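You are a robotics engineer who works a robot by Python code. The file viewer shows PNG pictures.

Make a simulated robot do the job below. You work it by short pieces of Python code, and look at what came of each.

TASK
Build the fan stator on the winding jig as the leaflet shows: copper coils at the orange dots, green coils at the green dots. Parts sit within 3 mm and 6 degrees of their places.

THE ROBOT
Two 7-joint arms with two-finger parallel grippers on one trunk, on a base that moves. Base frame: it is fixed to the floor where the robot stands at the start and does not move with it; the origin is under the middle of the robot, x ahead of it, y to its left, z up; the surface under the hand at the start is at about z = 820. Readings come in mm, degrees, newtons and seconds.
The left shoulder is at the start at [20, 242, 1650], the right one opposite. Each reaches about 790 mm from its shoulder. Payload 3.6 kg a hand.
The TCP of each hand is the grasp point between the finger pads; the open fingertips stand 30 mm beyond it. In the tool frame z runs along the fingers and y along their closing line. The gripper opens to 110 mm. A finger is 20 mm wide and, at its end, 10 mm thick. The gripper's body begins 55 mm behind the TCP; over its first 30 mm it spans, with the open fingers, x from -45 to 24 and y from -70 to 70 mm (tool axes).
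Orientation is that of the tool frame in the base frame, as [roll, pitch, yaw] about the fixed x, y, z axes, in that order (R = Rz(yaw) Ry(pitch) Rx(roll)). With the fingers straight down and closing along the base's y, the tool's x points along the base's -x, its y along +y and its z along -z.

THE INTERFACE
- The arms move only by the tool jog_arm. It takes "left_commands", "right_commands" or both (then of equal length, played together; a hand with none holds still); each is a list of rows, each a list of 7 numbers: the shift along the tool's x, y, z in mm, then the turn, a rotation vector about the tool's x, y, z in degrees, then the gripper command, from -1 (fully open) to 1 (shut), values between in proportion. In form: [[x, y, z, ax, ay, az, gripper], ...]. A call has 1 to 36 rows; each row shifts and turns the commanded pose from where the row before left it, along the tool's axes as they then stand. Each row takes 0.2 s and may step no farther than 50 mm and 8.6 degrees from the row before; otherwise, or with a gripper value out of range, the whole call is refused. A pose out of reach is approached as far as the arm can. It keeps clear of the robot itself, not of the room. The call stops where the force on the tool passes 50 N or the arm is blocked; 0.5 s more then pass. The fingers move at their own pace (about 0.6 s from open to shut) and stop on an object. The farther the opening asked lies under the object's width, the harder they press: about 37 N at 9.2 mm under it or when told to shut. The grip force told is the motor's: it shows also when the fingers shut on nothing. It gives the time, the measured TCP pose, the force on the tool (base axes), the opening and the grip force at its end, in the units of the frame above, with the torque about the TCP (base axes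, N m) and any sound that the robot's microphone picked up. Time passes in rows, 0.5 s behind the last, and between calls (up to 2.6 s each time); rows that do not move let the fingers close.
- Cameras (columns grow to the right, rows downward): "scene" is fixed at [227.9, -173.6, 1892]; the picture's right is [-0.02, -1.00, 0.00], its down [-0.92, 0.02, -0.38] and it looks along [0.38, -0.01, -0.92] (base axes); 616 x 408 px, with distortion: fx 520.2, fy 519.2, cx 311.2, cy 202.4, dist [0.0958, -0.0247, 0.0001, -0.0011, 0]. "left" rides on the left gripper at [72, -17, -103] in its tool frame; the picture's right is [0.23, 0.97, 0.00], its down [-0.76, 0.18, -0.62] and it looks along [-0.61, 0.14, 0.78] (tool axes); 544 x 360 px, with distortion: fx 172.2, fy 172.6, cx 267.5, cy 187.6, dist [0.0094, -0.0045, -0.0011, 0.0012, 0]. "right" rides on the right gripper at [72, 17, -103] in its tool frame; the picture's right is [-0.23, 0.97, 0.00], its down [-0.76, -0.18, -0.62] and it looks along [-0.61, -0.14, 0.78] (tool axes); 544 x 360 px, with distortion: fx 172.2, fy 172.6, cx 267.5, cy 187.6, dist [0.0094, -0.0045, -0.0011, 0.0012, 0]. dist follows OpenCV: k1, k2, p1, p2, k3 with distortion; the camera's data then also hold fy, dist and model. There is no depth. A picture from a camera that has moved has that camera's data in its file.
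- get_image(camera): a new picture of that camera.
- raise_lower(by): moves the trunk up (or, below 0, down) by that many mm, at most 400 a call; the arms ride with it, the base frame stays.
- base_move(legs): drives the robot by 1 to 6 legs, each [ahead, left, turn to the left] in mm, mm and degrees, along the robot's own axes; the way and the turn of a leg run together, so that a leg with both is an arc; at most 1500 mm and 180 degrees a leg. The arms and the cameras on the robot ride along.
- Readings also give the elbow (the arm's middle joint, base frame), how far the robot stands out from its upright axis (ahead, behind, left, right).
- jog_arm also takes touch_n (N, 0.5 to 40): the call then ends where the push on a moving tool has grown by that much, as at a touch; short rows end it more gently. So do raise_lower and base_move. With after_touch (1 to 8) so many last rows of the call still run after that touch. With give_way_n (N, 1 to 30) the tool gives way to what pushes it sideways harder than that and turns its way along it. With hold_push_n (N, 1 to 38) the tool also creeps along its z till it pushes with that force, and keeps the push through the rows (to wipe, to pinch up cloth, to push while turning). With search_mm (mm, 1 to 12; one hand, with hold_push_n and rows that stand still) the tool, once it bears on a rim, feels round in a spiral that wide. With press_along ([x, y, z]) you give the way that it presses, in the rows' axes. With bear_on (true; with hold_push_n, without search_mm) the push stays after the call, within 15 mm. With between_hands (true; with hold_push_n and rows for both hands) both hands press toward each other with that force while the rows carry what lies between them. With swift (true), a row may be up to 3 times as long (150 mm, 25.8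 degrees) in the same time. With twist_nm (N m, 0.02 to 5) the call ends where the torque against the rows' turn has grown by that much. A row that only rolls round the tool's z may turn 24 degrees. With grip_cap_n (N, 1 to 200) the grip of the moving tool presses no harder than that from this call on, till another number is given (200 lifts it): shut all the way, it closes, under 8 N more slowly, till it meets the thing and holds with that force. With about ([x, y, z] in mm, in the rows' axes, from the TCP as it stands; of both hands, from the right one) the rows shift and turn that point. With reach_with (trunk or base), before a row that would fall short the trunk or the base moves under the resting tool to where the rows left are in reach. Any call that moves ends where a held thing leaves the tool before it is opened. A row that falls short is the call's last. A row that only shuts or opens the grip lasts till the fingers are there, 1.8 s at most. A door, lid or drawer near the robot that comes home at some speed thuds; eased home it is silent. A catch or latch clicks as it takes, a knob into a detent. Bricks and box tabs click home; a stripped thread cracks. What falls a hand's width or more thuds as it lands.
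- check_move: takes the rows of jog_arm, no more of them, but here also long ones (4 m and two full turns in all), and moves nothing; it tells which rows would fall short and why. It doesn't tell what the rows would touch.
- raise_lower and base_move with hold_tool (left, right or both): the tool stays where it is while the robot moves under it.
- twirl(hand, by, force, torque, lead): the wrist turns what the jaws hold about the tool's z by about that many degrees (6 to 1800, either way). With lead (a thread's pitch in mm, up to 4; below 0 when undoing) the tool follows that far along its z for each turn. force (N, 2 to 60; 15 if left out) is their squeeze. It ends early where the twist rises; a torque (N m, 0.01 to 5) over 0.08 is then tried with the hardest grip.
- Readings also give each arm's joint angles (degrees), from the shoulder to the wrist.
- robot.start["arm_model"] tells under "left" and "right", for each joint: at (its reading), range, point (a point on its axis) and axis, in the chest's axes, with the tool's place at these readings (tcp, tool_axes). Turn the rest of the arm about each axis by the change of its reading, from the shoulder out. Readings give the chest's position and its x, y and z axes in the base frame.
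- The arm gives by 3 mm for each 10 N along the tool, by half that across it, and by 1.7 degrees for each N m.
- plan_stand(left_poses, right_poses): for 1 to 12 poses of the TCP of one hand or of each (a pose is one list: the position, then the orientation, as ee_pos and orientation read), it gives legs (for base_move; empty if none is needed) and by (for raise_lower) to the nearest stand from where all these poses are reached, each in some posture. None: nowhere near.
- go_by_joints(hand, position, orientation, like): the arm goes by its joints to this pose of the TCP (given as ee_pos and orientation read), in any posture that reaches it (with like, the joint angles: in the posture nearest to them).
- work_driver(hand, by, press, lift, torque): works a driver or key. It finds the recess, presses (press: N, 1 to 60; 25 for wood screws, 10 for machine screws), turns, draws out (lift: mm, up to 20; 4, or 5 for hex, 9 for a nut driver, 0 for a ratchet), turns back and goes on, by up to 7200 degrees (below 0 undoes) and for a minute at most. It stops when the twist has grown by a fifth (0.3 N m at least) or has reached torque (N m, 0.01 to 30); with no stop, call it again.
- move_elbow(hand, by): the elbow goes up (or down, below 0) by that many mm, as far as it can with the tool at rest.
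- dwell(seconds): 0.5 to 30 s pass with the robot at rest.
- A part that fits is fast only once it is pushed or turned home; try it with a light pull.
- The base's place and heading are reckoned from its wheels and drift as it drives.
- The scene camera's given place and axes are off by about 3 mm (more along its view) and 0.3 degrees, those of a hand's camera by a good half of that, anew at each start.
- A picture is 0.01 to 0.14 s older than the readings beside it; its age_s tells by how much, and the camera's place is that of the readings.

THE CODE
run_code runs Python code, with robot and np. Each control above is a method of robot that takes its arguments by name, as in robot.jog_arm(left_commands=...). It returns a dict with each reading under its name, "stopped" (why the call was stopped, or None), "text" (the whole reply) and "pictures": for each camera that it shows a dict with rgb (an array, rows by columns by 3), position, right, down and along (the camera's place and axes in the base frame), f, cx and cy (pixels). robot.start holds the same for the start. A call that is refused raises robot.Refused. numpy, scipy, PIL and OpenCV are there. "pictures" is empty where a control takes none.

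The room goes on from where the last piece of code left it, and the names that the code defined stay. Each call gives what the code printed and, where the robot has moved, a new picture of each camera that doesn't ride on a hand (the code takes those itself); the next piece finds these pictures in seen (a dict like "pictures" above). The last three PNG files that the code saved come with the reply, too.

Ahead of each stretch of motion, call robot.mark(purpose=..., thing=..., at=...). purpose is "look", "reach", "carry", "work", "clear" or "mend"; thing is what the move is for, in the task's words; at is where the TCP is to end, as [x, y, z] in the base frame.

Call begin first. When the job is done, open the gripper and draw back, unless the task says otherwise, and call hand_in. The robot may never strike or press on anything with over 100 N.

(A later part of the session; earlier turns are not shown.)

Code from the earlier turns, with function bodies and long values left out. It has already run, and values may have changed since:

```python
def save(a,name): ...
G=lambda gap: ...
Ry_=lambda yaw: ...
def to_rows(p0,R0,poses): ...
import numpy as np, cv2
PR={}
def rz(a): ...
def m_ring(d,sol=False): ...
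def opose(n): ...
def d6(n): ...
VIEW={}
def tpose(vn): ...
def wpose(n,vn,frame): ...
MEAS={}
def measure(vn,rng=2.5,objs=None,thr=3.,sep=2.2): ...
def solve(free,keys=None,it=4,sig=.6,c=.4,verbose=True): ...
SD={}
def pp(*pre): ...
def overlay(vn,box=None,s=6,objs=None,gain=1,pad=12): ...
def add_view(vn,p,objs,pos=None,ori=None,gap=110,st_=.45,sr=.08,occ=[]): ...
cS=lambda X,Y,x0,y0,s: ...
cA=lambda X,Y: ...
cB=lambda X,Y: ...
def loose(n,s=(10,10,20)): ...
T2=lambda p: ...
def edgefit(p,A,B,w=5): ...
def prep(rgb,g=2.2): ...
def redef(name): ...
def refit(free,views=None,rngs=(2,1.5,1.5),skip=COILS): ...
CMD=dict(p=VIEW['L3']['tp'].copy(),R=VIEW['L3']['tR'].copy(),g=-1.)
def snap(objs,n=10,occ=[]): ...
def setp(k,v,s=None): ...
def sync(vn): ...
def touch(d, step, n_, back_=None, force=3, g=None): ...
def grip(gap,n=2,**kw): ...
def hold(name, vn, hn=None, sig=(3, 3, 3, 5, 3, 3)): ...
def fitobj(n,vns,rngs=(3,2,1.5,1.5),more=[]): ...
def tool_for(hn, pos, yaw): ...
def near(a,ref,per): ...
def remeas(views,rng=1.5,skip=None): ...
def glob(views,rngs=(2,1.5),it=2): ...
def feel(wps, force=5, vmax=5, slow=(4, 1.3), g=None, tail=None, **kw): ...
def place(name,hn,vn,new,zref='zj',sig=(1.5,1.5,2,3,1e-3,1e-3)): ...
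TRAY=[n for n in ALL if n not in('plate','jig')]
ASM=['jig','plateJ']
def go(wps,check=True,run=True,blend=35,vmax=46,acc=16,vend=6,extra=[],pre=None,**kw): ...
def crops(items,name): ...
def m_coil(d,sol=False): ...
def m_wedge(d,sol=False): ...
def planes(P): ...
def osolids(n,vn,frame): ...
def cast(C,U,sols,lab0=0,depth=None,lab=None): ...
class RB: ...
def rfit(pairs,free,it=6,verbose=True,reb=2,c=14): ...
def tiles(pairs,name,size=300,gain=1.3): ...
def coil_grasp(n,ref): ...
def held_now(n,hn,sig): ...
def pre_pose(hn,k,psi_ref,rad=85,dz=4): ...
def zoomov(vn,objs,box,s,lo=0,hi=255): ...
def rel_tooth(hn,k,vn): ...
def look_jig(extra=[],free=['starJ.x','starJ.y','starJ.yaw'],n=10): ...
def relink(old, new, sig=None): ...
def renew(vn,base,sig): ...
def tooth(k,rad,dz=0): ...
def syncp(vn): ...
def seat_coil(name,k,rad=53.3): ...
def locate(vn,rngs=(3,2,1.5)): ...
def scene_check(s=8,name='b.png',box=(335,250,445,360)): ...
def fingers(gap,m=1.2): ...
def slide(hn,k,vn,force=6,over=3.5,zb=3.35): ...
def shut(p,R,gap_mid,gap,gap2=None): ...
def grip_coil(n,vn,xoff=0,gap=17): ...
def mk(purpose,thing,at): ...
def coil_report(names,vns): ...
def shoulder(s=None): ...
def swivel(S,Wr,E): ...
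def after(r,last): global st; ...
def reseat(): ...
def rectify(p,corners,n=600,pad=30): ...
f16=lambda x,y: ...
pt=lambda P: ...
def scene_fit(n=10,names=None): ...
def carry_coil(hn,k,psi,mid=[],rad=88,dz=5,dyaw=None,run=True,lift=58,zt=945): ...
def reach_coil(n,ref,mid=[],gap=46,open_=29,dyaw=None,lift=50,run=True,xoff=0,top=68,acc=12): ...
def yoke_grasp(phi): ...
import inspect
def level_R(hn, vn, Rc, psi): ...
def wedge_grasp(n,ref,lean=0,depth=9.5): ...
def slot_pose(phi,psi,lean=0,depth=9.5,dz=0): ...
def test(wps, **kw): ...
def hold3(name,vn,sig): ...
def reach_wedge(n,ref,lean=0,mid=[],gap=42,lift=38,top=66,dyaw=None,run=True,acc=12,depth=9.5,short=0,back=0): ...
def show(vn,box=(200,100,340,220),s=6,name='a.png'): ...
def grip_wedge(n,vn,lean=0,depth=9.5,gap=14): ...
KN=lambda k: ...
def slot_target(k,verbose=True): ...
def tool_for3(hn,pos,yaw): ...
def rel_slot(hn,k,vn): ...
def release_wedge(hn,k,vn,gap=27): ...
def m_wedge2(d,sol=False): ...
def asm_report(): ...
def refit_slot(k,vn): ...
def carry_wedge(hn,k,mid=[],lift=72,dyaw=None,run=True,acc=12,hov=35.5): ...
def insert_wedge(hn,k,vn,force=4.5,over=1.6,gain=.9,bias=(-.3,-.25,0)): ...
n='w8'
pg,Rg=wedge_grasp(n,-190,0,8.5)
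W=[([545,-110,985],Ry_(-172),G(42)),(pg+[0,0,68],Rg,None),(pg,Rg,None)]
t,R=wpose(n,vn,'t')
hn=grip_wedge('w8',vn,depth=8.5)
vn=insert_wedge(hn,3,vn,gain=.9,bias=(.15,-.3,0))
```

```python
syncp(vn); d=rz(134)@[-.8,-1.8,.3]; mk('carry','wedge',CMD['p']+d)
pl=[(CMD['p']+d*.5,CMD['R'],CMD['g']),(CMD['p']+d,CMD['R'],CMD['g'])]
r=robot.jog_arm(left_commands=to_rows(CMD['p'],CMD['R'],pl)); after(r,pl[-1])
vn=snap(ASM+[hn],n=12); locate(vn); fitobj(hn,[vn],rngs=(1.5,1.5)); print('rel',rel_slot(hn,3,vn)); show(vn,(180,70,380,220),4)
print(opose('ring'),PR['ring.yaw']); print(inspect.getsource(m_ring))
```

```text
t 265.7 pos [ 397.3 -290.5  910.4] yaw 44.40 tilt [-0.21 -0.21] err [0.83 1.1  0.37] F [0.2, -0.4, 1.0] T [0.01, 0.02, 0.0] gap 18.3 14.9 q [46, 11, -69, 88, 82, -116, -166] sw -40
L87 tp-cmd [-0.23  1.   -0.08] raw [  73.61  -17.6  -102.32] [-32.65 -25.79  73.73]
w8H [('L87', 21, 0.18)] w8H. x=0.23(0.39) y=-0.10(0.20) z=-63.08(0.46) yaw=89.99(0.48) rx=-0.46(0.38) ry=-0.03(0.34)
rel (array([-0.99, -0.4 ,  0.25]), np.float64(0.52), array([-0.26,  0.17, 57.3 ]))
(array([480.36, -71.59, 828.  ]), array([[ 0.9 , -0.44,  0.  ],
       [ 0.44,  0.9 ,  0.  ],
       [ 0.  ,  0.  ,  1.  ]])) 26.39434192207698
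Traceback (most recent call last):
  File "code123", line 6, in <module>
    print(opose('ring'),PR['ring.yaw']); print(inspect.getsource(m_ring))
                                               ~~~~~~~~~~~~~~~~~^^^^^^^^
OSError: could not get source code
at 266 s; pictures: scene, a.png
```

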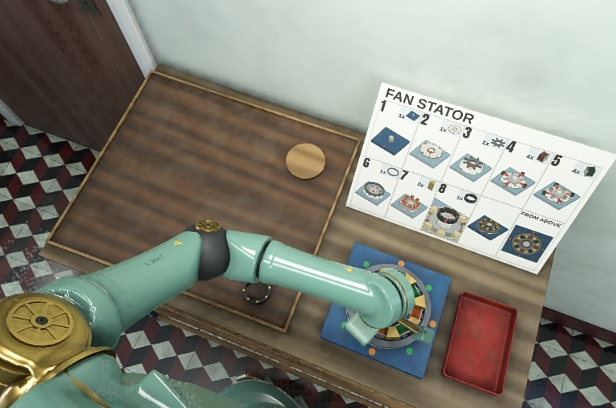

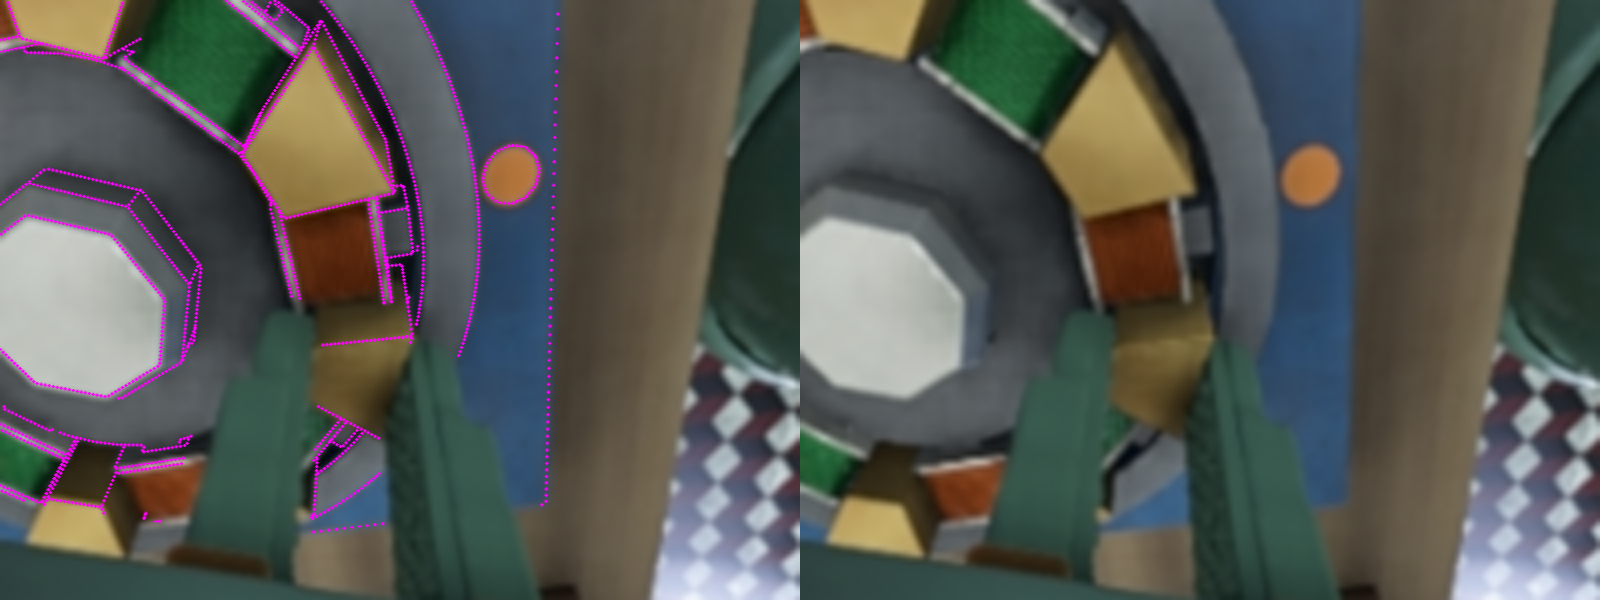

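```python
release_wedge(hn,3,vn)
loose('ring',(2,2,3)); fitobj('ring',['L83','L84'])
def ring_grasp(psi,depth=10): return opose('ring')[0]+[0,0,PR['ring:h']-depth+30],Ry_(psi)
psi=near(PR['ring.yaw'],-243,45); pg,Rg=ring_grasp(psi); print(pg,psi); mk('reach','black ring',pg); p0=CMD['p'].copy()
W=[(p0+[0,0,44],None,None),(pg+[0,0,72],Rg,G(80)),(pg,Rg,None)]
r=go(W,blend=[18,26],vend=3,acc=10)
vn=snap(TRAY+ASM,n=12); locate(vn); loose('ring',(2,2,3)); fitobj('ring',[vn]); t,R=wpose('ring',vn,'t')
print('in hand',t,near(np.degrees(np.arctan2(R[1,0],R[0,0])),0,45),'arm err',tpose(vn)[0]-CMD['p'],{o:len(MEAS[(vn,o)]['t']) for o in VIEW[vn]['objs'] if (vn,o) in MEAS}); show(vn)
```

```text
t 266.3 pos [ 397.5 -290.7  910. ] yaw 43.90 tilt [-0.29 -0.28] err [ 0.47  0.89 -0.32] F [-0.7, 1.1, 0.6] T [0.0, 0.0, 0.01] gap 27.2 0.1 q [46, 11, -69, 88, 82, -116, -166] sw -40
ring [('L83', 166, 0.1), ('L84', 161, 0.1)] ring. x=480.25(0.08) y=-71.73(0.07) yaw=26.19(0.44)
[480.25 -71.73 866.53] -243.80723566885902
t 269.8 pos [478.7 -68.3 865.3] yaw 116.30 tilt [ 0.36 -0.05] err [-1.55  3.43 -1.23] F [-0.1, -0.5, -0.6] T [-0.04, -0.01, 0.01] gap 80.1 0.1 q [25, 50, -62, 117, 71, -98, -109] sw -19
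L88 tp-cmd [-2.66  1.61 -0.76] raw [  74.18  -15.15 -104.26] [-32.48 -25.8   73.95]
ring [('L88', 175, 0.16)] ring. x=480.14(0.11) y=-71.76(0.10) yaw=26.18(0.30)
in hand [ -1.65   0.03 -37.38] -0.07244542093434347 arm err [-1.05  1.5  -1.16] {'ring': 175, 'jig': 35}
at 270 s; pictures: scene, a.png
```

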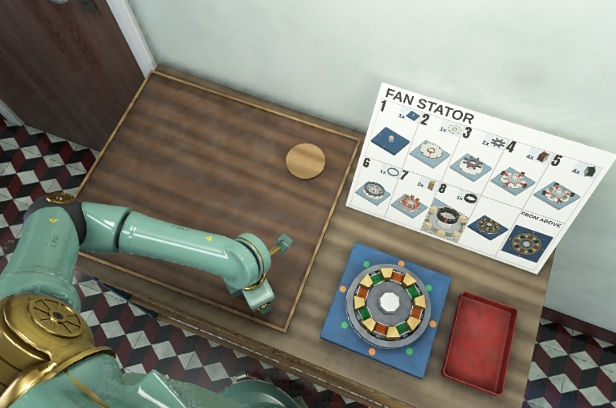

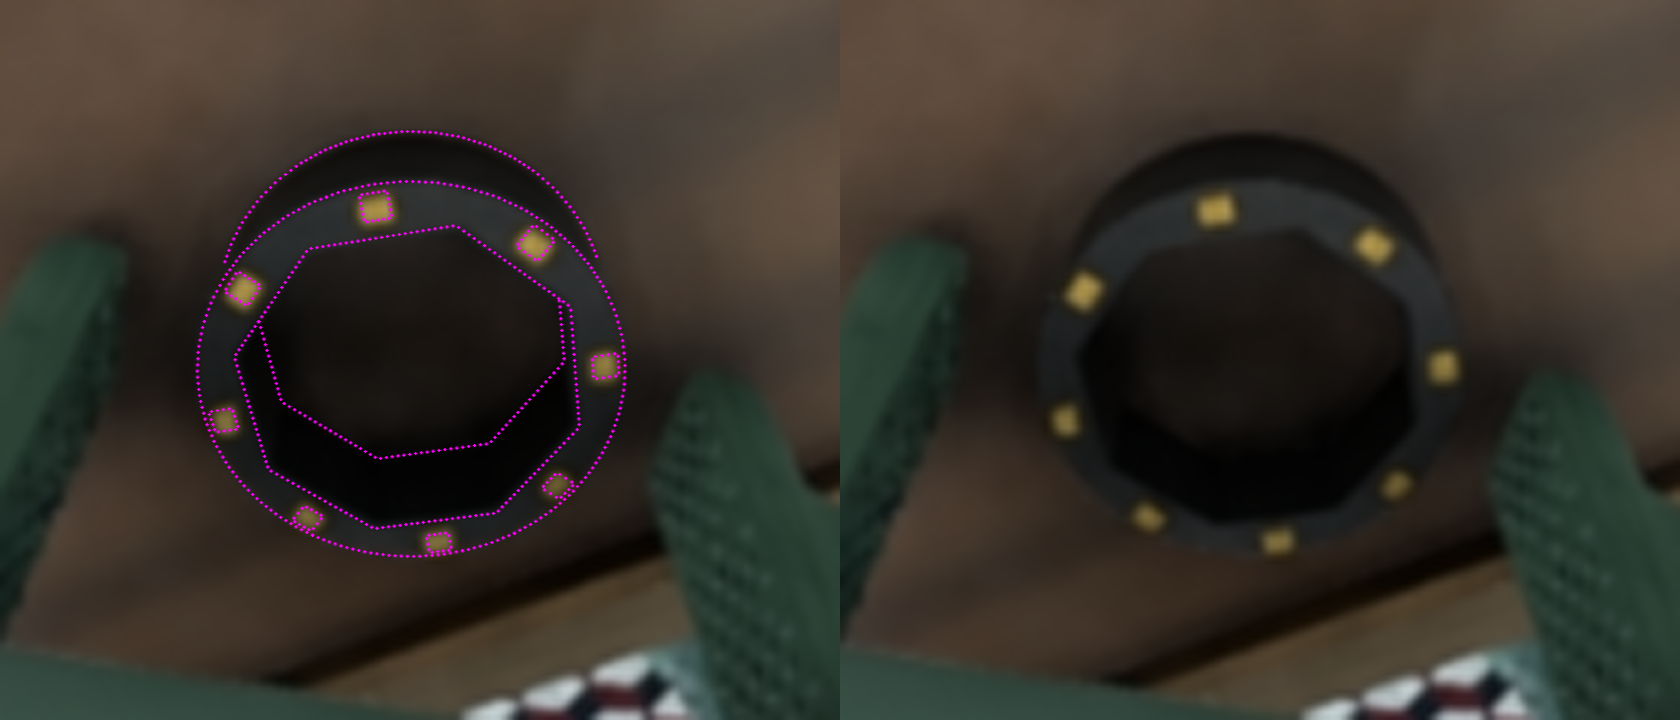

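```python
syncp(vn); pg,Rg=ring_grasp(psi); mk('reach','black ring',pg)
r=shut(pg,Rg,72,52,gap2=64)
TRAY.remove('ring'); v2=snap(ASM,n=14); locate(v2); hn=hold3('ring',v2,(1.5,.4,.8,2,.5,.5)); setp(hn+'.y',0); VIEW[v2]['objs'].append(hn)
fitobj(hn,[v2]); print(PR[hn+'.yaw']); show(v2); syncp(v2)
sn=asm_report(); box=(335,250,445,360); a=overlay(sn,box,7); b=cv2.resize(VIEW[sn]['p']['rgb'][box[1]:box[3],box[0]:box[2]],a.shape[1::-1],interpolation=cv2.INTER_CUBIC); save(np.hstack([a,b]),'b.png')
```

```text
t 270.8 pos [480.  -69.5 867.8] yaw 116.20 tilt [ 0.27 -0.09] err [-0.14  2.26  1.27] F [0.4, -0.3, -0.6] T [0.02, 0.02, 0.04] gap 57.3 18.5 q [25, 50, -62, 116, 71, -98, -109] sw -19
L89 tp-cmd [-1.03  1.15  1.13] raw [  73.16  -16.25 -102.99] [-32.53 -25.85  73.67]
ringH [('L89', 91, 0.9)] ringH. x=-1.56(0.37) y=0.35(0.21) z=-39.10(0.57) yaw=-92.08(0.50) rx=0.29(0.46) ry=0.21(0.44)
-92.08222236305107
star [-0.1   0.48 10.9 ] 0.4794768335741857
K0 to jig [54.31  1.22  3.3 ] dyaw 1.5 to star [54.59  0.36 -7.6 ]
K4 to jig [52.95  0.08  3.3 ] dyaw 0.8 to star [52.67  0.04 -7.6 ]
K-2 to jig [53.7  -0.09  3.3 ] dyaw 0.5 to star [54.1  -0.26 -7.6 ]
K2 to jig [54.61  1.67  3.3 ] dyaw 1.4 to star [54.23  0.94 -7.6 ]
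K-1 to jig [52.84  0.43  3.6 ] dyaw 0.9 to star [53.32 -0.09 -7.3 ]
K3 to jig [52.86 -0.13  3.6 ] dyaw 0.3 to star [52.38 -0.48 -7.3 ]
K1 to jig [52.32  1.45  3.6 ] dyaw 1.5 to star [52.24  0.54 -7.3 ]
K-3 to jig [53.22 -0.64  3.6 ] dyaw -0.2 to star [53.3  -0.61 -7.3 ]
yoke [-1.41  0.43 10.8 ]
W0 [57.13  1.56  3.25] dyaw -0.5
W1 [57.73  1.32  3.25] dyaw 1.1
W2 [59.23 -0.01  3.25] dyaw 0.8
W4 [57.16  0.06  3.25] dyaw -0.0
W5 [56.14 -0.06  3.25] dyaw 1.2
W6 [57.39 -0.06  3.25] dyaw 0.8
W7 [57.35  1.73  3.25] dyaw -0.6
W3 [57.98 -0.65  3.25] dyaw -0.6
at 271 s; pictures: scene, a.png, b.png
```

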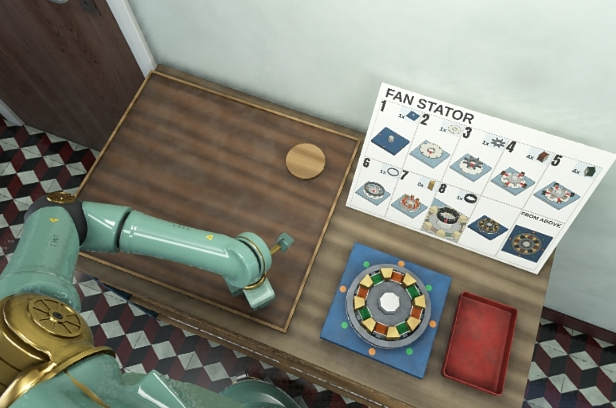

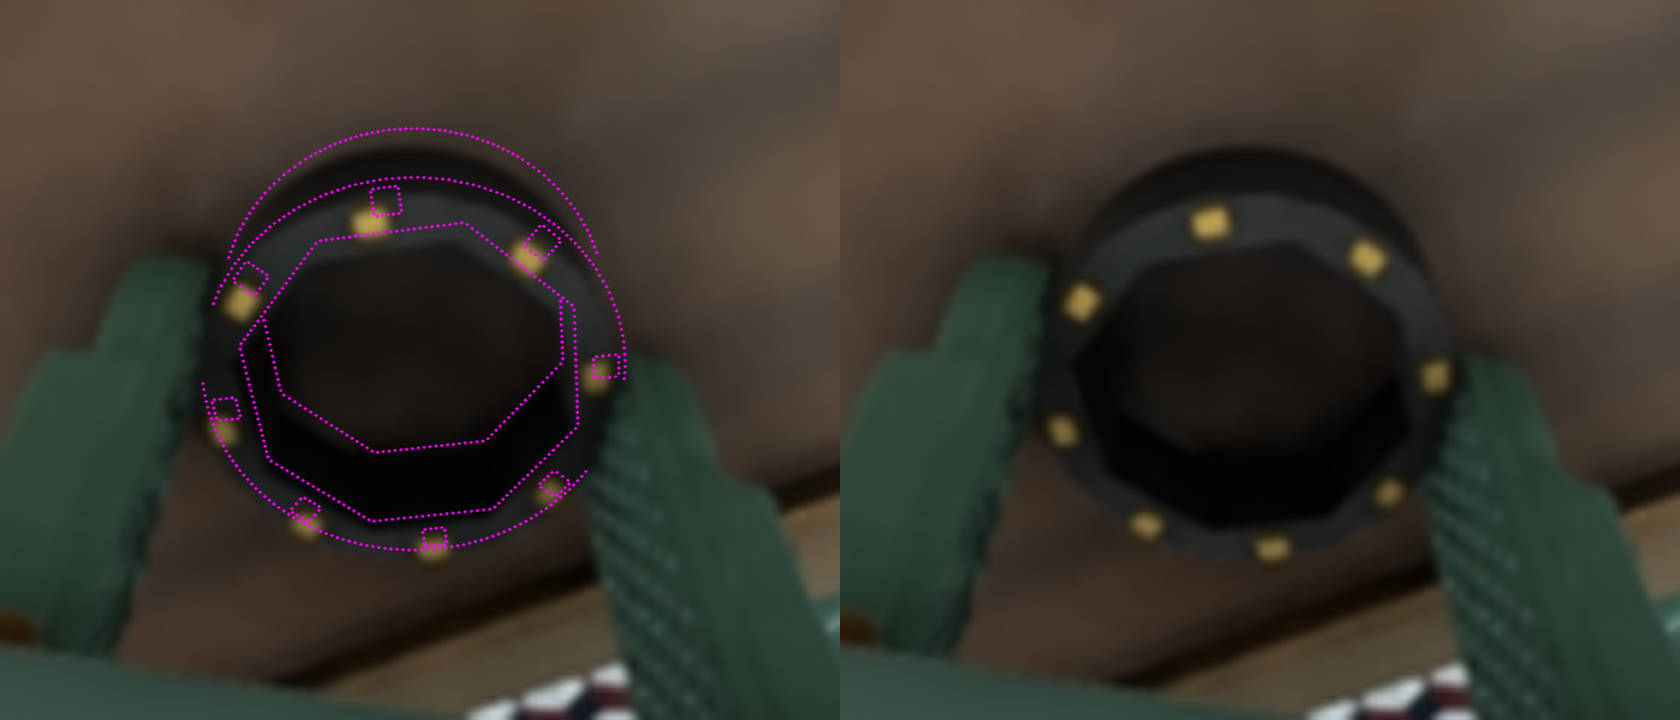

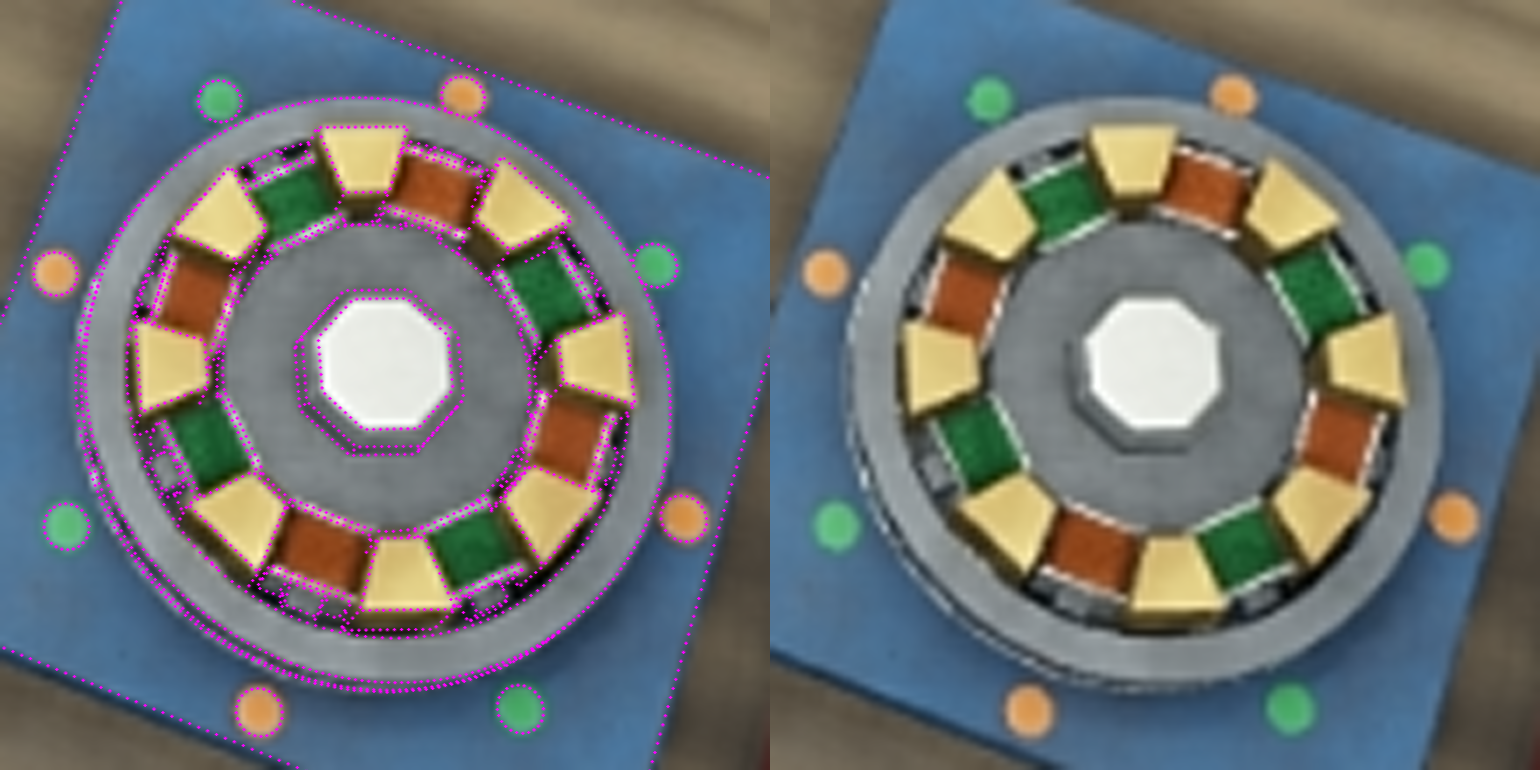

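```python
setp(hn+'.x',.9,1.5); setp(hn+'.y',0,.4); setp(hn+'.z',-39.6,.8); setp(hn+'.yaw',-90,2); setp(hn+'.rx',0); setp(hn+'.ry',0)
fitobj(hn,[v2],rngs=(2,1.5,1.5,1.5)); print(PR[hn+'.yaw']); show(v2); print(wpose(hn,v2,'w')[0])
```

```text
ringH [('L89', 165, 0.13)] ringH. x=0.49(0.22) y=-0.17(0.16) z=-38.68(0.42) yaw=-90.01(0.33) rx=-0.12(0.34) ry=-0.02(0.39)
-90.0101616026072
[479.39 -69.79 828.64]
at 271 s; pictures: a.png
```

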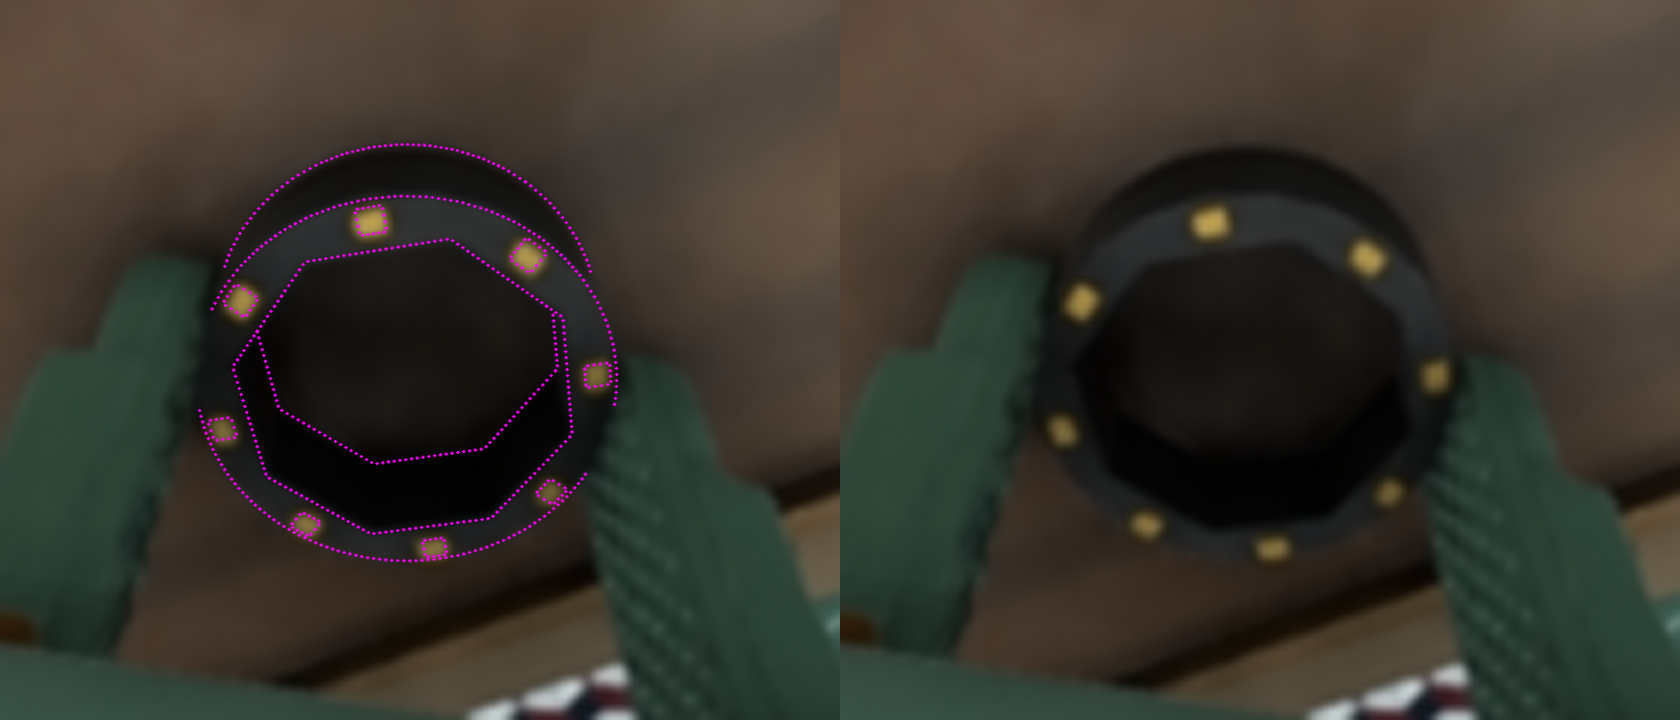

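```python
J=opose('jig')[0]; yaw=near(PR['jig.yaw'],26,45); p,R=tool_for(hn,J+[0,0,48.5],yaw); mk('carry','black ring',p-[0,0,21.7]); p0=CMD['p'].copy()
W=[([*p0[:2],950],None,None),(p+[0,0,34],R,None),(p,R,None)]
r=go(W,blend=[35,18],vend=3,acc=10,extra=[[0,0,0,0,0,0,CMD['g']]])
vn=snap(ASM+[hn],n=14); locate(vn); fitobj(hn,[vn],rngs=(2,1.5,1.5))
def rel_ring(vn):
    X,R=wpose(hn,vn,'w'); return X-J,near(np.degrees(np.arctan2(R[1,0],R[0,0]))-PR['jig.yaw'],0,45),R[:,2]*57.3
print(rel_ring(vn),{o:len(MEAS[(vn,o)]['t']) for o in VIEW[vn]['objs'] if (vn,o) in MEAS}); show(vn,(180,70,380,220),4)
```

```text
t 273.9 pos [ 437.8 -334.8  930.1] yaw 111.70 tilt [0.28 0.11] err [ 1.05 -0.73 -0.82] F [-0.4, -0.4, -0.1] T [0.0, -0.02, -0.01] gap 57.3 18.5 q [53, 6, -67, 74, 84, -114, -107] sw -37
L90 tp-cmd [-0.31 -2.4  -0.45] raw [  74.09  -14.97 -104.02] [-32.51 -25.92  73.79]
ringH [('L90', 216, 0.17)] ringH. x=0.68(0.22) y=-0.17(0.11) z=-38.90(0.33) yaw=-89.97(0.29) rx=-0.36(0.26) ry=-0.07(0.29)
(array([ 2.59, -3.34, 48.47]), np.float64(0.3467399515804175), array([-0.42,  0.35, 57.3 ])) {'jig': 294, 'plateJ': 59, 'starJS23': 34, 'yokeJ': 230, 'W0': 47, 'W1': 9, 'W2': 20, 'W5': 33, 'W6': 39, 'W7': 40, 'W3': 20, 'ringH': 216}
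at 274 s; pictures: scene, a.png
```

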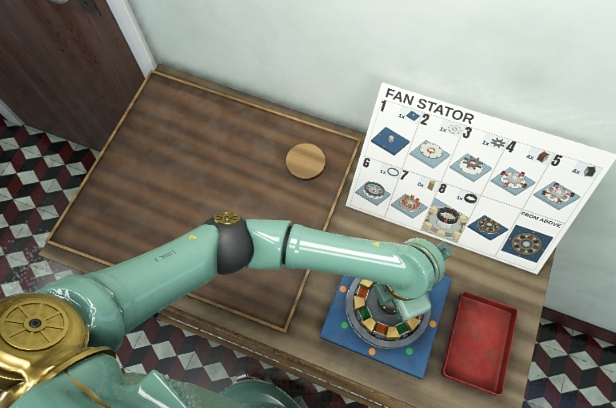

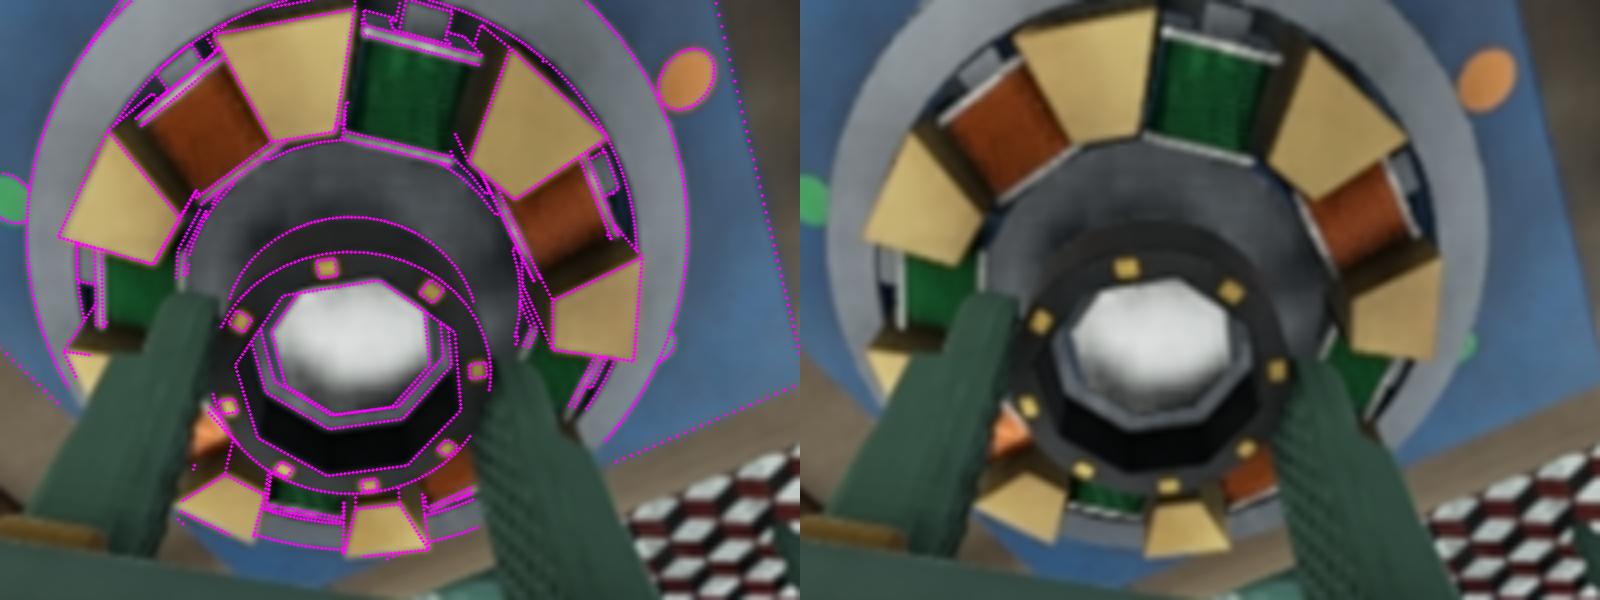

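```python
X=rel_ring(vn)[0]; syncp(vn); d=-X*[.93,.93,0]+[-.1,0,0]; Rn=rz(-.3)@CMD['R']
p1=CMD['p']+d-[0,0,3]; p2=CMD['p']+d-[0,0,X[2]-26.8+1.8]
r=feel([(p1,Rn),(p2,Rn)],force=6,vmax=3,slow=(4,1.3))
vn=snap(ASM+[hn],n=14); locate(vn); fitobj(hn,[vn],rngs=(2,1.5,1.5)); print(rel_ring(vn)); show(vn,(180,70,380,220),4)
```

```text
t 276.6 pos [ 435.1 -331.9  908.7] yaw 111.70 tilt [0.32 0.02] err [-1.65  2.54  1.07] F [-0.3, 1.4, 3.6] T [-0.01, 0.06, -0.05] gap 57.3 18.6 q [51, 6, -68, 72, 81, -110, -110] sw -38
L91 tp-cmd [-2.36  1.09  0.92] raw [  74.1   -16.44 -102.99] [-32.57 -25.8   73.87]
ringH [('L91', 165, 0.12)] ringH. x=0.45(0.21) y=-0.20(0.15) z=-38.50(0.32) yaw=-89.96(0.31) rx=-0.08(0.32) ry=0.03(0.40)
(array([ 0.43,  0.03, 26.77]), np.float64(0.34345534460480565), array([-0.23,  0.22, 57.3 ]))
at 277 s; pictures: scene, a.png
```

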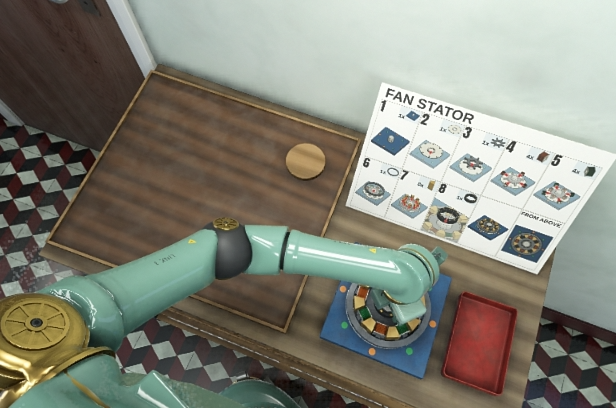

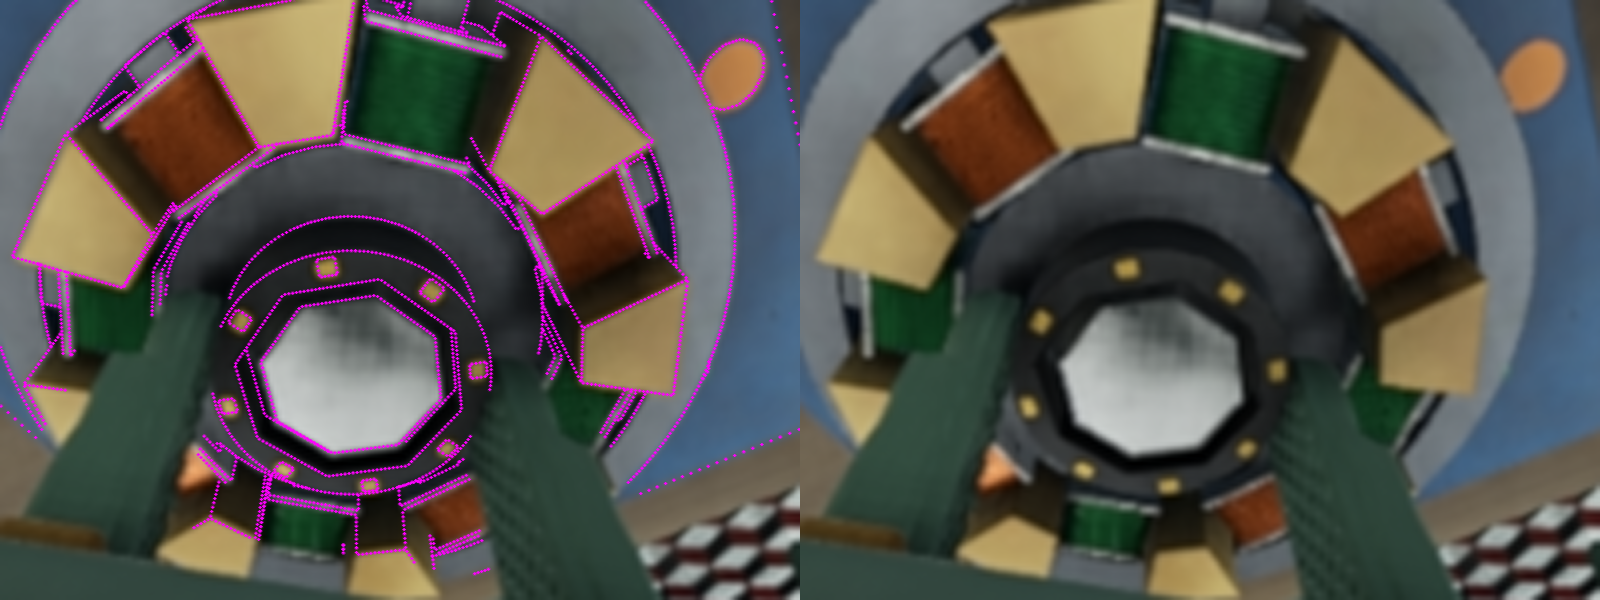

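```python
vns=['L90','L91']; Ws=[w for w in ASM if w[0]=='W']
for w in Ws:
    loose(w,(1.5,1.5,2)); setp(w+'.z',3.25,2.); setp(w+'.rx',0,2); setp(w+'.ry',0,2)
views=[v for v in ['L82','L85','L87','L90','L91',sn]]
for w in Ws:
    vs=[v for v in views if w in VIEW[v]['objs']]
    for rng in (2,1.5,1.5):
        for v in vs: measure(v,rng,[w])
        solve([w+'.'],[(v,w) for v in vs if (v,w) in MEAS],it=2,verbose=False)
    th=PR['jig.yaw']+22.5+45*int(w[1:]); t,R=opose(w); c=t+R[:,2]*20
    print(w,'centre',rz(-th)@(c-J)-[57.8,0,23.25],'dyaw %.1f'%near(PR[w+'.yaw']-th,0,360),'tilt',R[:2,2]*57.3,'sd z %.2f'%SD[w+'.z'],[(v,len(MEAS[(v,w)]['t'])) for v in vs if (v,w) in MEAS])
loose('yokeJ',(1,1,1)); setp('yokeJ.z',10.8,2); setp('yokeJ.rx',0,2); setp('yokeJ.ry',0,2); fitobj('yokeJ',['L85','L87','L90','L91'],rngs=(1.5,1.5)); print(opose('yokeJ')[0]-J)
print('plate',opose('plateJ')[0]-J,near(PR['plateJ.yaw']-PR['jig.yaw'],0,45))
```

```text
W0 centre [-0.98  1.08  0.11] dyaw -0.5 tilt [-0.51  0.96] sd z 0.14 [('L82', 27), ('L85', 35), ('L87', 32), ('L90', 44), ('L91', 62), ('S23', 16)]
W1 centre [-0.42  1.12 -0.14] dyaw 0.6 tilt [0.22 0.43] sd z 0.27 [('L82', 19), ('L85', 28), ('L87', 15), ('L90', 9), ('L91', 9), ('S23', 12)]
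W2 centre [ 1.01 -0.13 -0.09] dyaw 0.6 tilt [-0.57  0.08] sd z 0.31 [('L82', 41), ('L87', 4), ('L90', 23), ('L91', 13), ('S23', 8)]
W4 centre [-0.77 -0.58 -0.2 ] dyaw 0.3 tilt [-0.21 -1.8 ] sd z 0.31 [('L82', 19), ('L85', 53), ('L87', 57), ('S23', 10)]
W5 centre [-1.76  0.15  0.06] dyaw 1.2 tilt [-0.49  0.45] sd z 0.13 [('L82', 20), ('L85', 34), ('L87', 63), ('L90', 35), ('L91', 42), ('S23', 11)]
W6 centre [-0.46 -0.25  0.21] dyaw -0.2 tilt [0.02 0.36] sd z 0.10 [('L82', 6), ('L85', 63), ('L87', 88), ('L90', 33), ('L91', 51), ('S23', 14)]
W7 centre [-0.87  1.48  0.14] dyaw 0.0 tilt [0.21 0.18] sd z 0.10 [('L82', 24), ('L85', 37), ('L87', 63), ('L90', 39), ('L91', 53), ('S23', 11)]
W3 centre [-0.09 -0.42 -0.18] dyaw -0.6 tilt [-0.58  0.37] sd z 0.41 [('L90', 22), ('L91', 15), ('S23', 16)]
yokeJ [('L85', 286, 0.24), ('L87', 311, 0.33), ('L90', 238, 0.15), ('L91', 245, 0.27)] yokeJ. x=435.25(0.02) y=-333.15(0.03) z=10.70(0.09) rx=-0.16(0.09) ry=-0.38(0.08)
[-1.47  0.4  10.7 ]
plate [ 0.5  -0.14 -0.  ] -0.0012520378480331829
at 277 s; pictures: none, as the robot has not moved
```

```python
place('ring',hn,vn,'ringJ',sig=(1,1,1,2,1e-3,1e-3)); ASM.append('ringJ'); syncp(vn); p0=CMD['p'].copy()
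end=np.array([560,-110,1010.]); mk('clear','black ring',end)
W=[(p0+[0,0,50],None,G(64)),(end,rz(20)@CMD['R'],-1)]
r=go(W,blend=[24],pre=G(64),vend=4,acc=9,vmax=42)
sn=asm_report(); loose('ringJ',(1,1,2)); fitobj('ringJ',[sn],rngs=(1.5,1.5)); print('ring',opose('ringJ')[0]-J,near(PR['ringJ.yaw']-PR['jig.yaw'],0,45))
box=(335,250,445,360); a=overlay(sn,box,7); b=cv2.resize(VIEW[sn]['p']['rgb'][box[1]:box[3],box[0]:box[2]],a.shape[1::-1],interpolation=cv2.INTER_CUBIC); save(np.hstack([a,b]),'b.png')
save(cv2.resize(VIEW[sn]['p']['rgb'][75:285,340:616],None,fx=5.5,fy=5.5,interpolation=cv2.INTER_CUBIC),'a.png')
```

```text
t 280.2 pos [ 557.6 -105.8 1009.8] yaw 131.40 tilt [ 0.41 -0.17] err [-2.4  4.2 -0.2] F [0.6, 0.2, -0.3] T [0.02, 0.03, 0.01] gap 110.2 0.1 q [47, 55, -57, 119, 104, -118, -89] sw -17
star [-0.18  0.21 10.9 ] 0.5445514284644091
K0 to jig [54.31  1.26  3.3 ] dyaw 1.3 to star [54.57  0.61 -7.6 ]
K4 to jig [52.96  0.29  3.3 ] dyaw 1.0 to star [52.71 -0.09 -7.6 ]
K-2 to jig [53.74 -0.04  3.3 ] dyaw 0.7 to star [53.87 -0.3  -7.6 ]
K2 to jig [54.67  1.68  3.3 ] dyaw 1.2 to star [54.56  0.92 -7.6 ]
K-1 to jig [52.84  0.31  3.6 ] dyaw 0.8 to star [53.1  -0.11 -7.3 ]
K3 to jig [52.8  -0.31  3.6 ] dyaw 0.2 to star [52.53 -0.9  -7.3 ]
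K1 to jig [52.31  1.4   3.6 ] dyaw 1.2 to star [52.41  0.64 -7.3 ]
K-3 to jig [53.22 -0.58  3.6 ] dyaw -0.2 to star [53.13 -0.83 -7.3 ]
yoke [-1.28  0.38 10.7 ]
W0 [57.42  0.35  2.52] dyaw -0.3
W1 [57.11  1.28  2.79] dyaw 1.1
W2 [58.97 -0.49  3.98] dyaw 0.6
W4 [56.75 -1.    2.92] dyaw 0.2
W5 [55.86  0.08  2.59] dyaw 1.3
W6 [56.93 -0.1   3.76] dyaw 0.6
W7 [57.3   1.55  5.19] dyaw -0.2
W3 [56.14 -0.73  3.61] dyaw -0.8
ringJ [('S24', 22, 0.17)] ringJ. x=437.48(0.45) y=-333.49(0.42) z=26.89(0.96) yaw=21.83(2.00)
ring [ 0.75  0.05 26.89] 0.33289782880795826
at 280 s; pictures: scene, b.png, a.png
```

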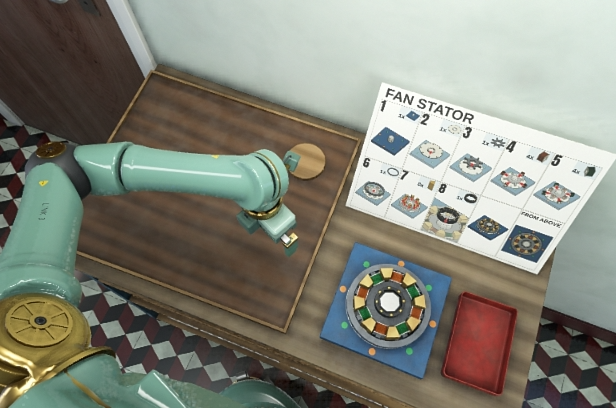

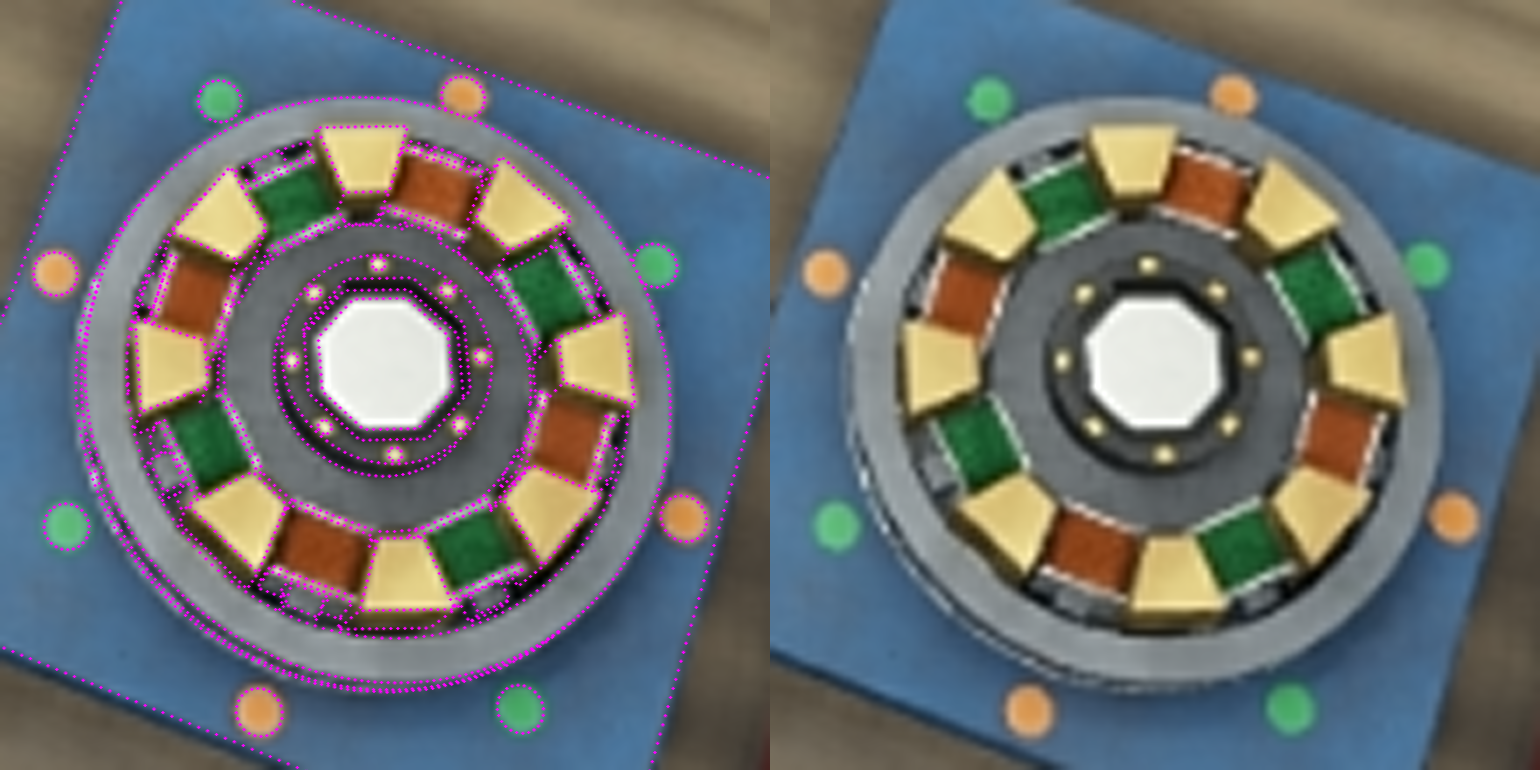

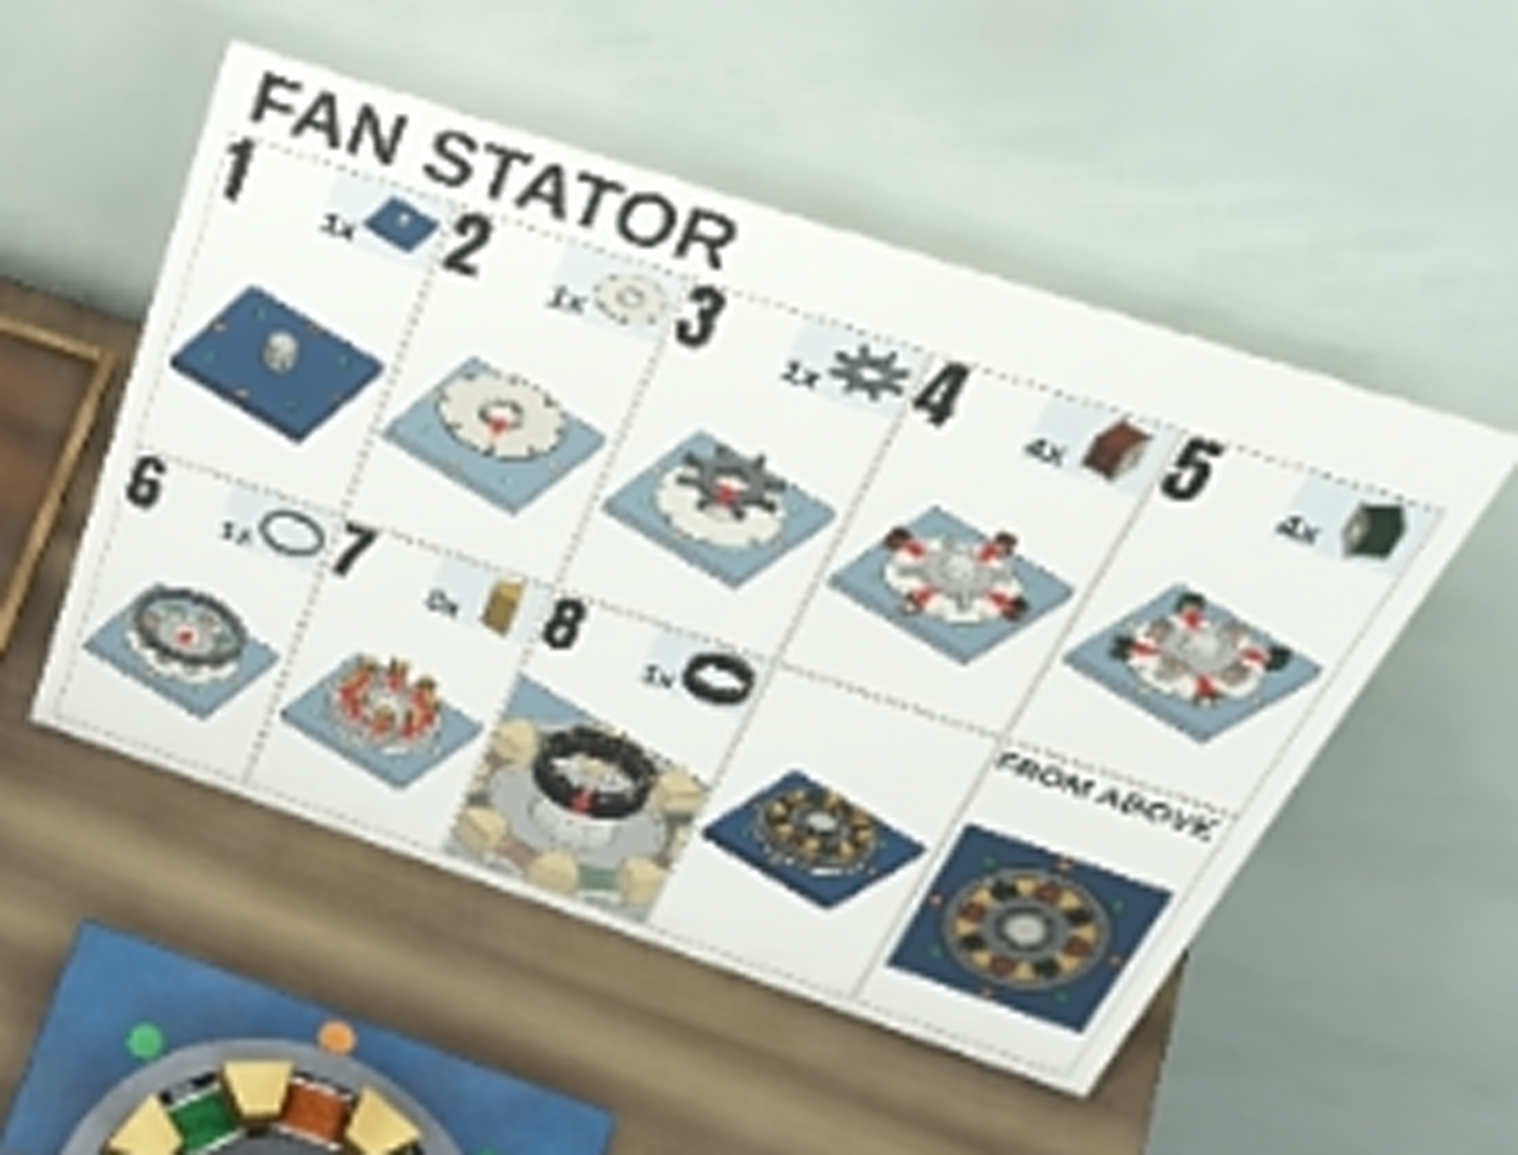

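```python
for w in Ws:
    setp(w+'.z',3.25,1e-3); setp(w+'.rx',0,1e-3); setp(w+'.ry',0,1e-3); loose(w,(1.5,1.5,2))
rfit([(sn,w) for w in Ws],[w+'.' for w in Ws],it=6,verbose=False)
for w in Ws:
    th=PR['jig.yaw']+22.5+45*int(w[1:]); e=rz(-th)@(opose(w)[0]-J)-[57.8,0,3.25]; print(w,e,'off %.1f'%np.linalg.norm(e),'dyaw %.1f'%near(PR[w+'.yaw']-th,0,360))
Ks=[k for k in ASM if k[0]=='K']
for k in Ks: loose(k,(1,1,1.5)); setp(k+'.z',3.4,.5)
rfit([(v,k) for v in ['L82','L87','L90','L91',sn] for k in Ks],[k+'.' for k in Ks],it=6,verbose=False)
for k in Ks:
    th=PR['jig.yaw']+45*int(k[1:]); e=rz(-th)@(opose(k)[0]-J)-[54.1,0,3.6]; print(k,e,'off %.1f'%np.linalg.norm(e),'dyaw %.1f'%near(PR[k+'.yaw']-th,0,180))
A=VIEW['S23']['p']['rgb'][250:360,335:445]; B=VIEW[sn]['p']['rgb'][250:360,335:445]
save(cv2.resize(np.abs(A*B.mean()/A.mean()-B)*4,None,fx=6,fy=6,interpolation=cv2.INTER_NEAREST),'a.png')
```

```text
W0 [-0.62  1.54  0.  ] off 1.7 dyaw -0.1
W1 [-0.06  1.3   0.  ] off 1.3 dyaw 1.1
W2 [ 1.44 -0.08  0.  ] off 1.4 dyaw 0.9
W4 [-0.66  0.03  0.  ] off 0.7 dyaw 0.1
W5 [-1.67 -0.06  0.  ] off 1.7 dyaw 1.2
W6 [-0.41 -0.06  0.  ] off 0.4 dyaw 0.8
W7 [-0.45  1.76  0.  ] off 1.8 dyaw -0.2
W3 [ 0.18 -0.67  0.  ] off 0.7 dyaw -0.8
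K0 [0.   0.96 0.16] off 1.0 dyaw 0.9
K4 [-1.16  0.28  0.03] off 1.2 dyaw 0.9
K-2 [-0.2   0.09 -0.19] off 0.3 dyaw 1.1
K2 [ 0.47  0.85 -0.16] off 1.0 dyaw 0.7
K-1 [-1.28  0.56 -0.14] off 1.4 dyaw 0.9
K3 [-1.6   0.46 -0.24] off 1.7 dyaw 0.7
K1 [-2.07  1.34 -0.03] off 2.5 dyaw 1.2
K-3 [-0.82 -0.3   0.02] off 0.9 dyaw -0.1
at 280 s; pictures: a.png
```

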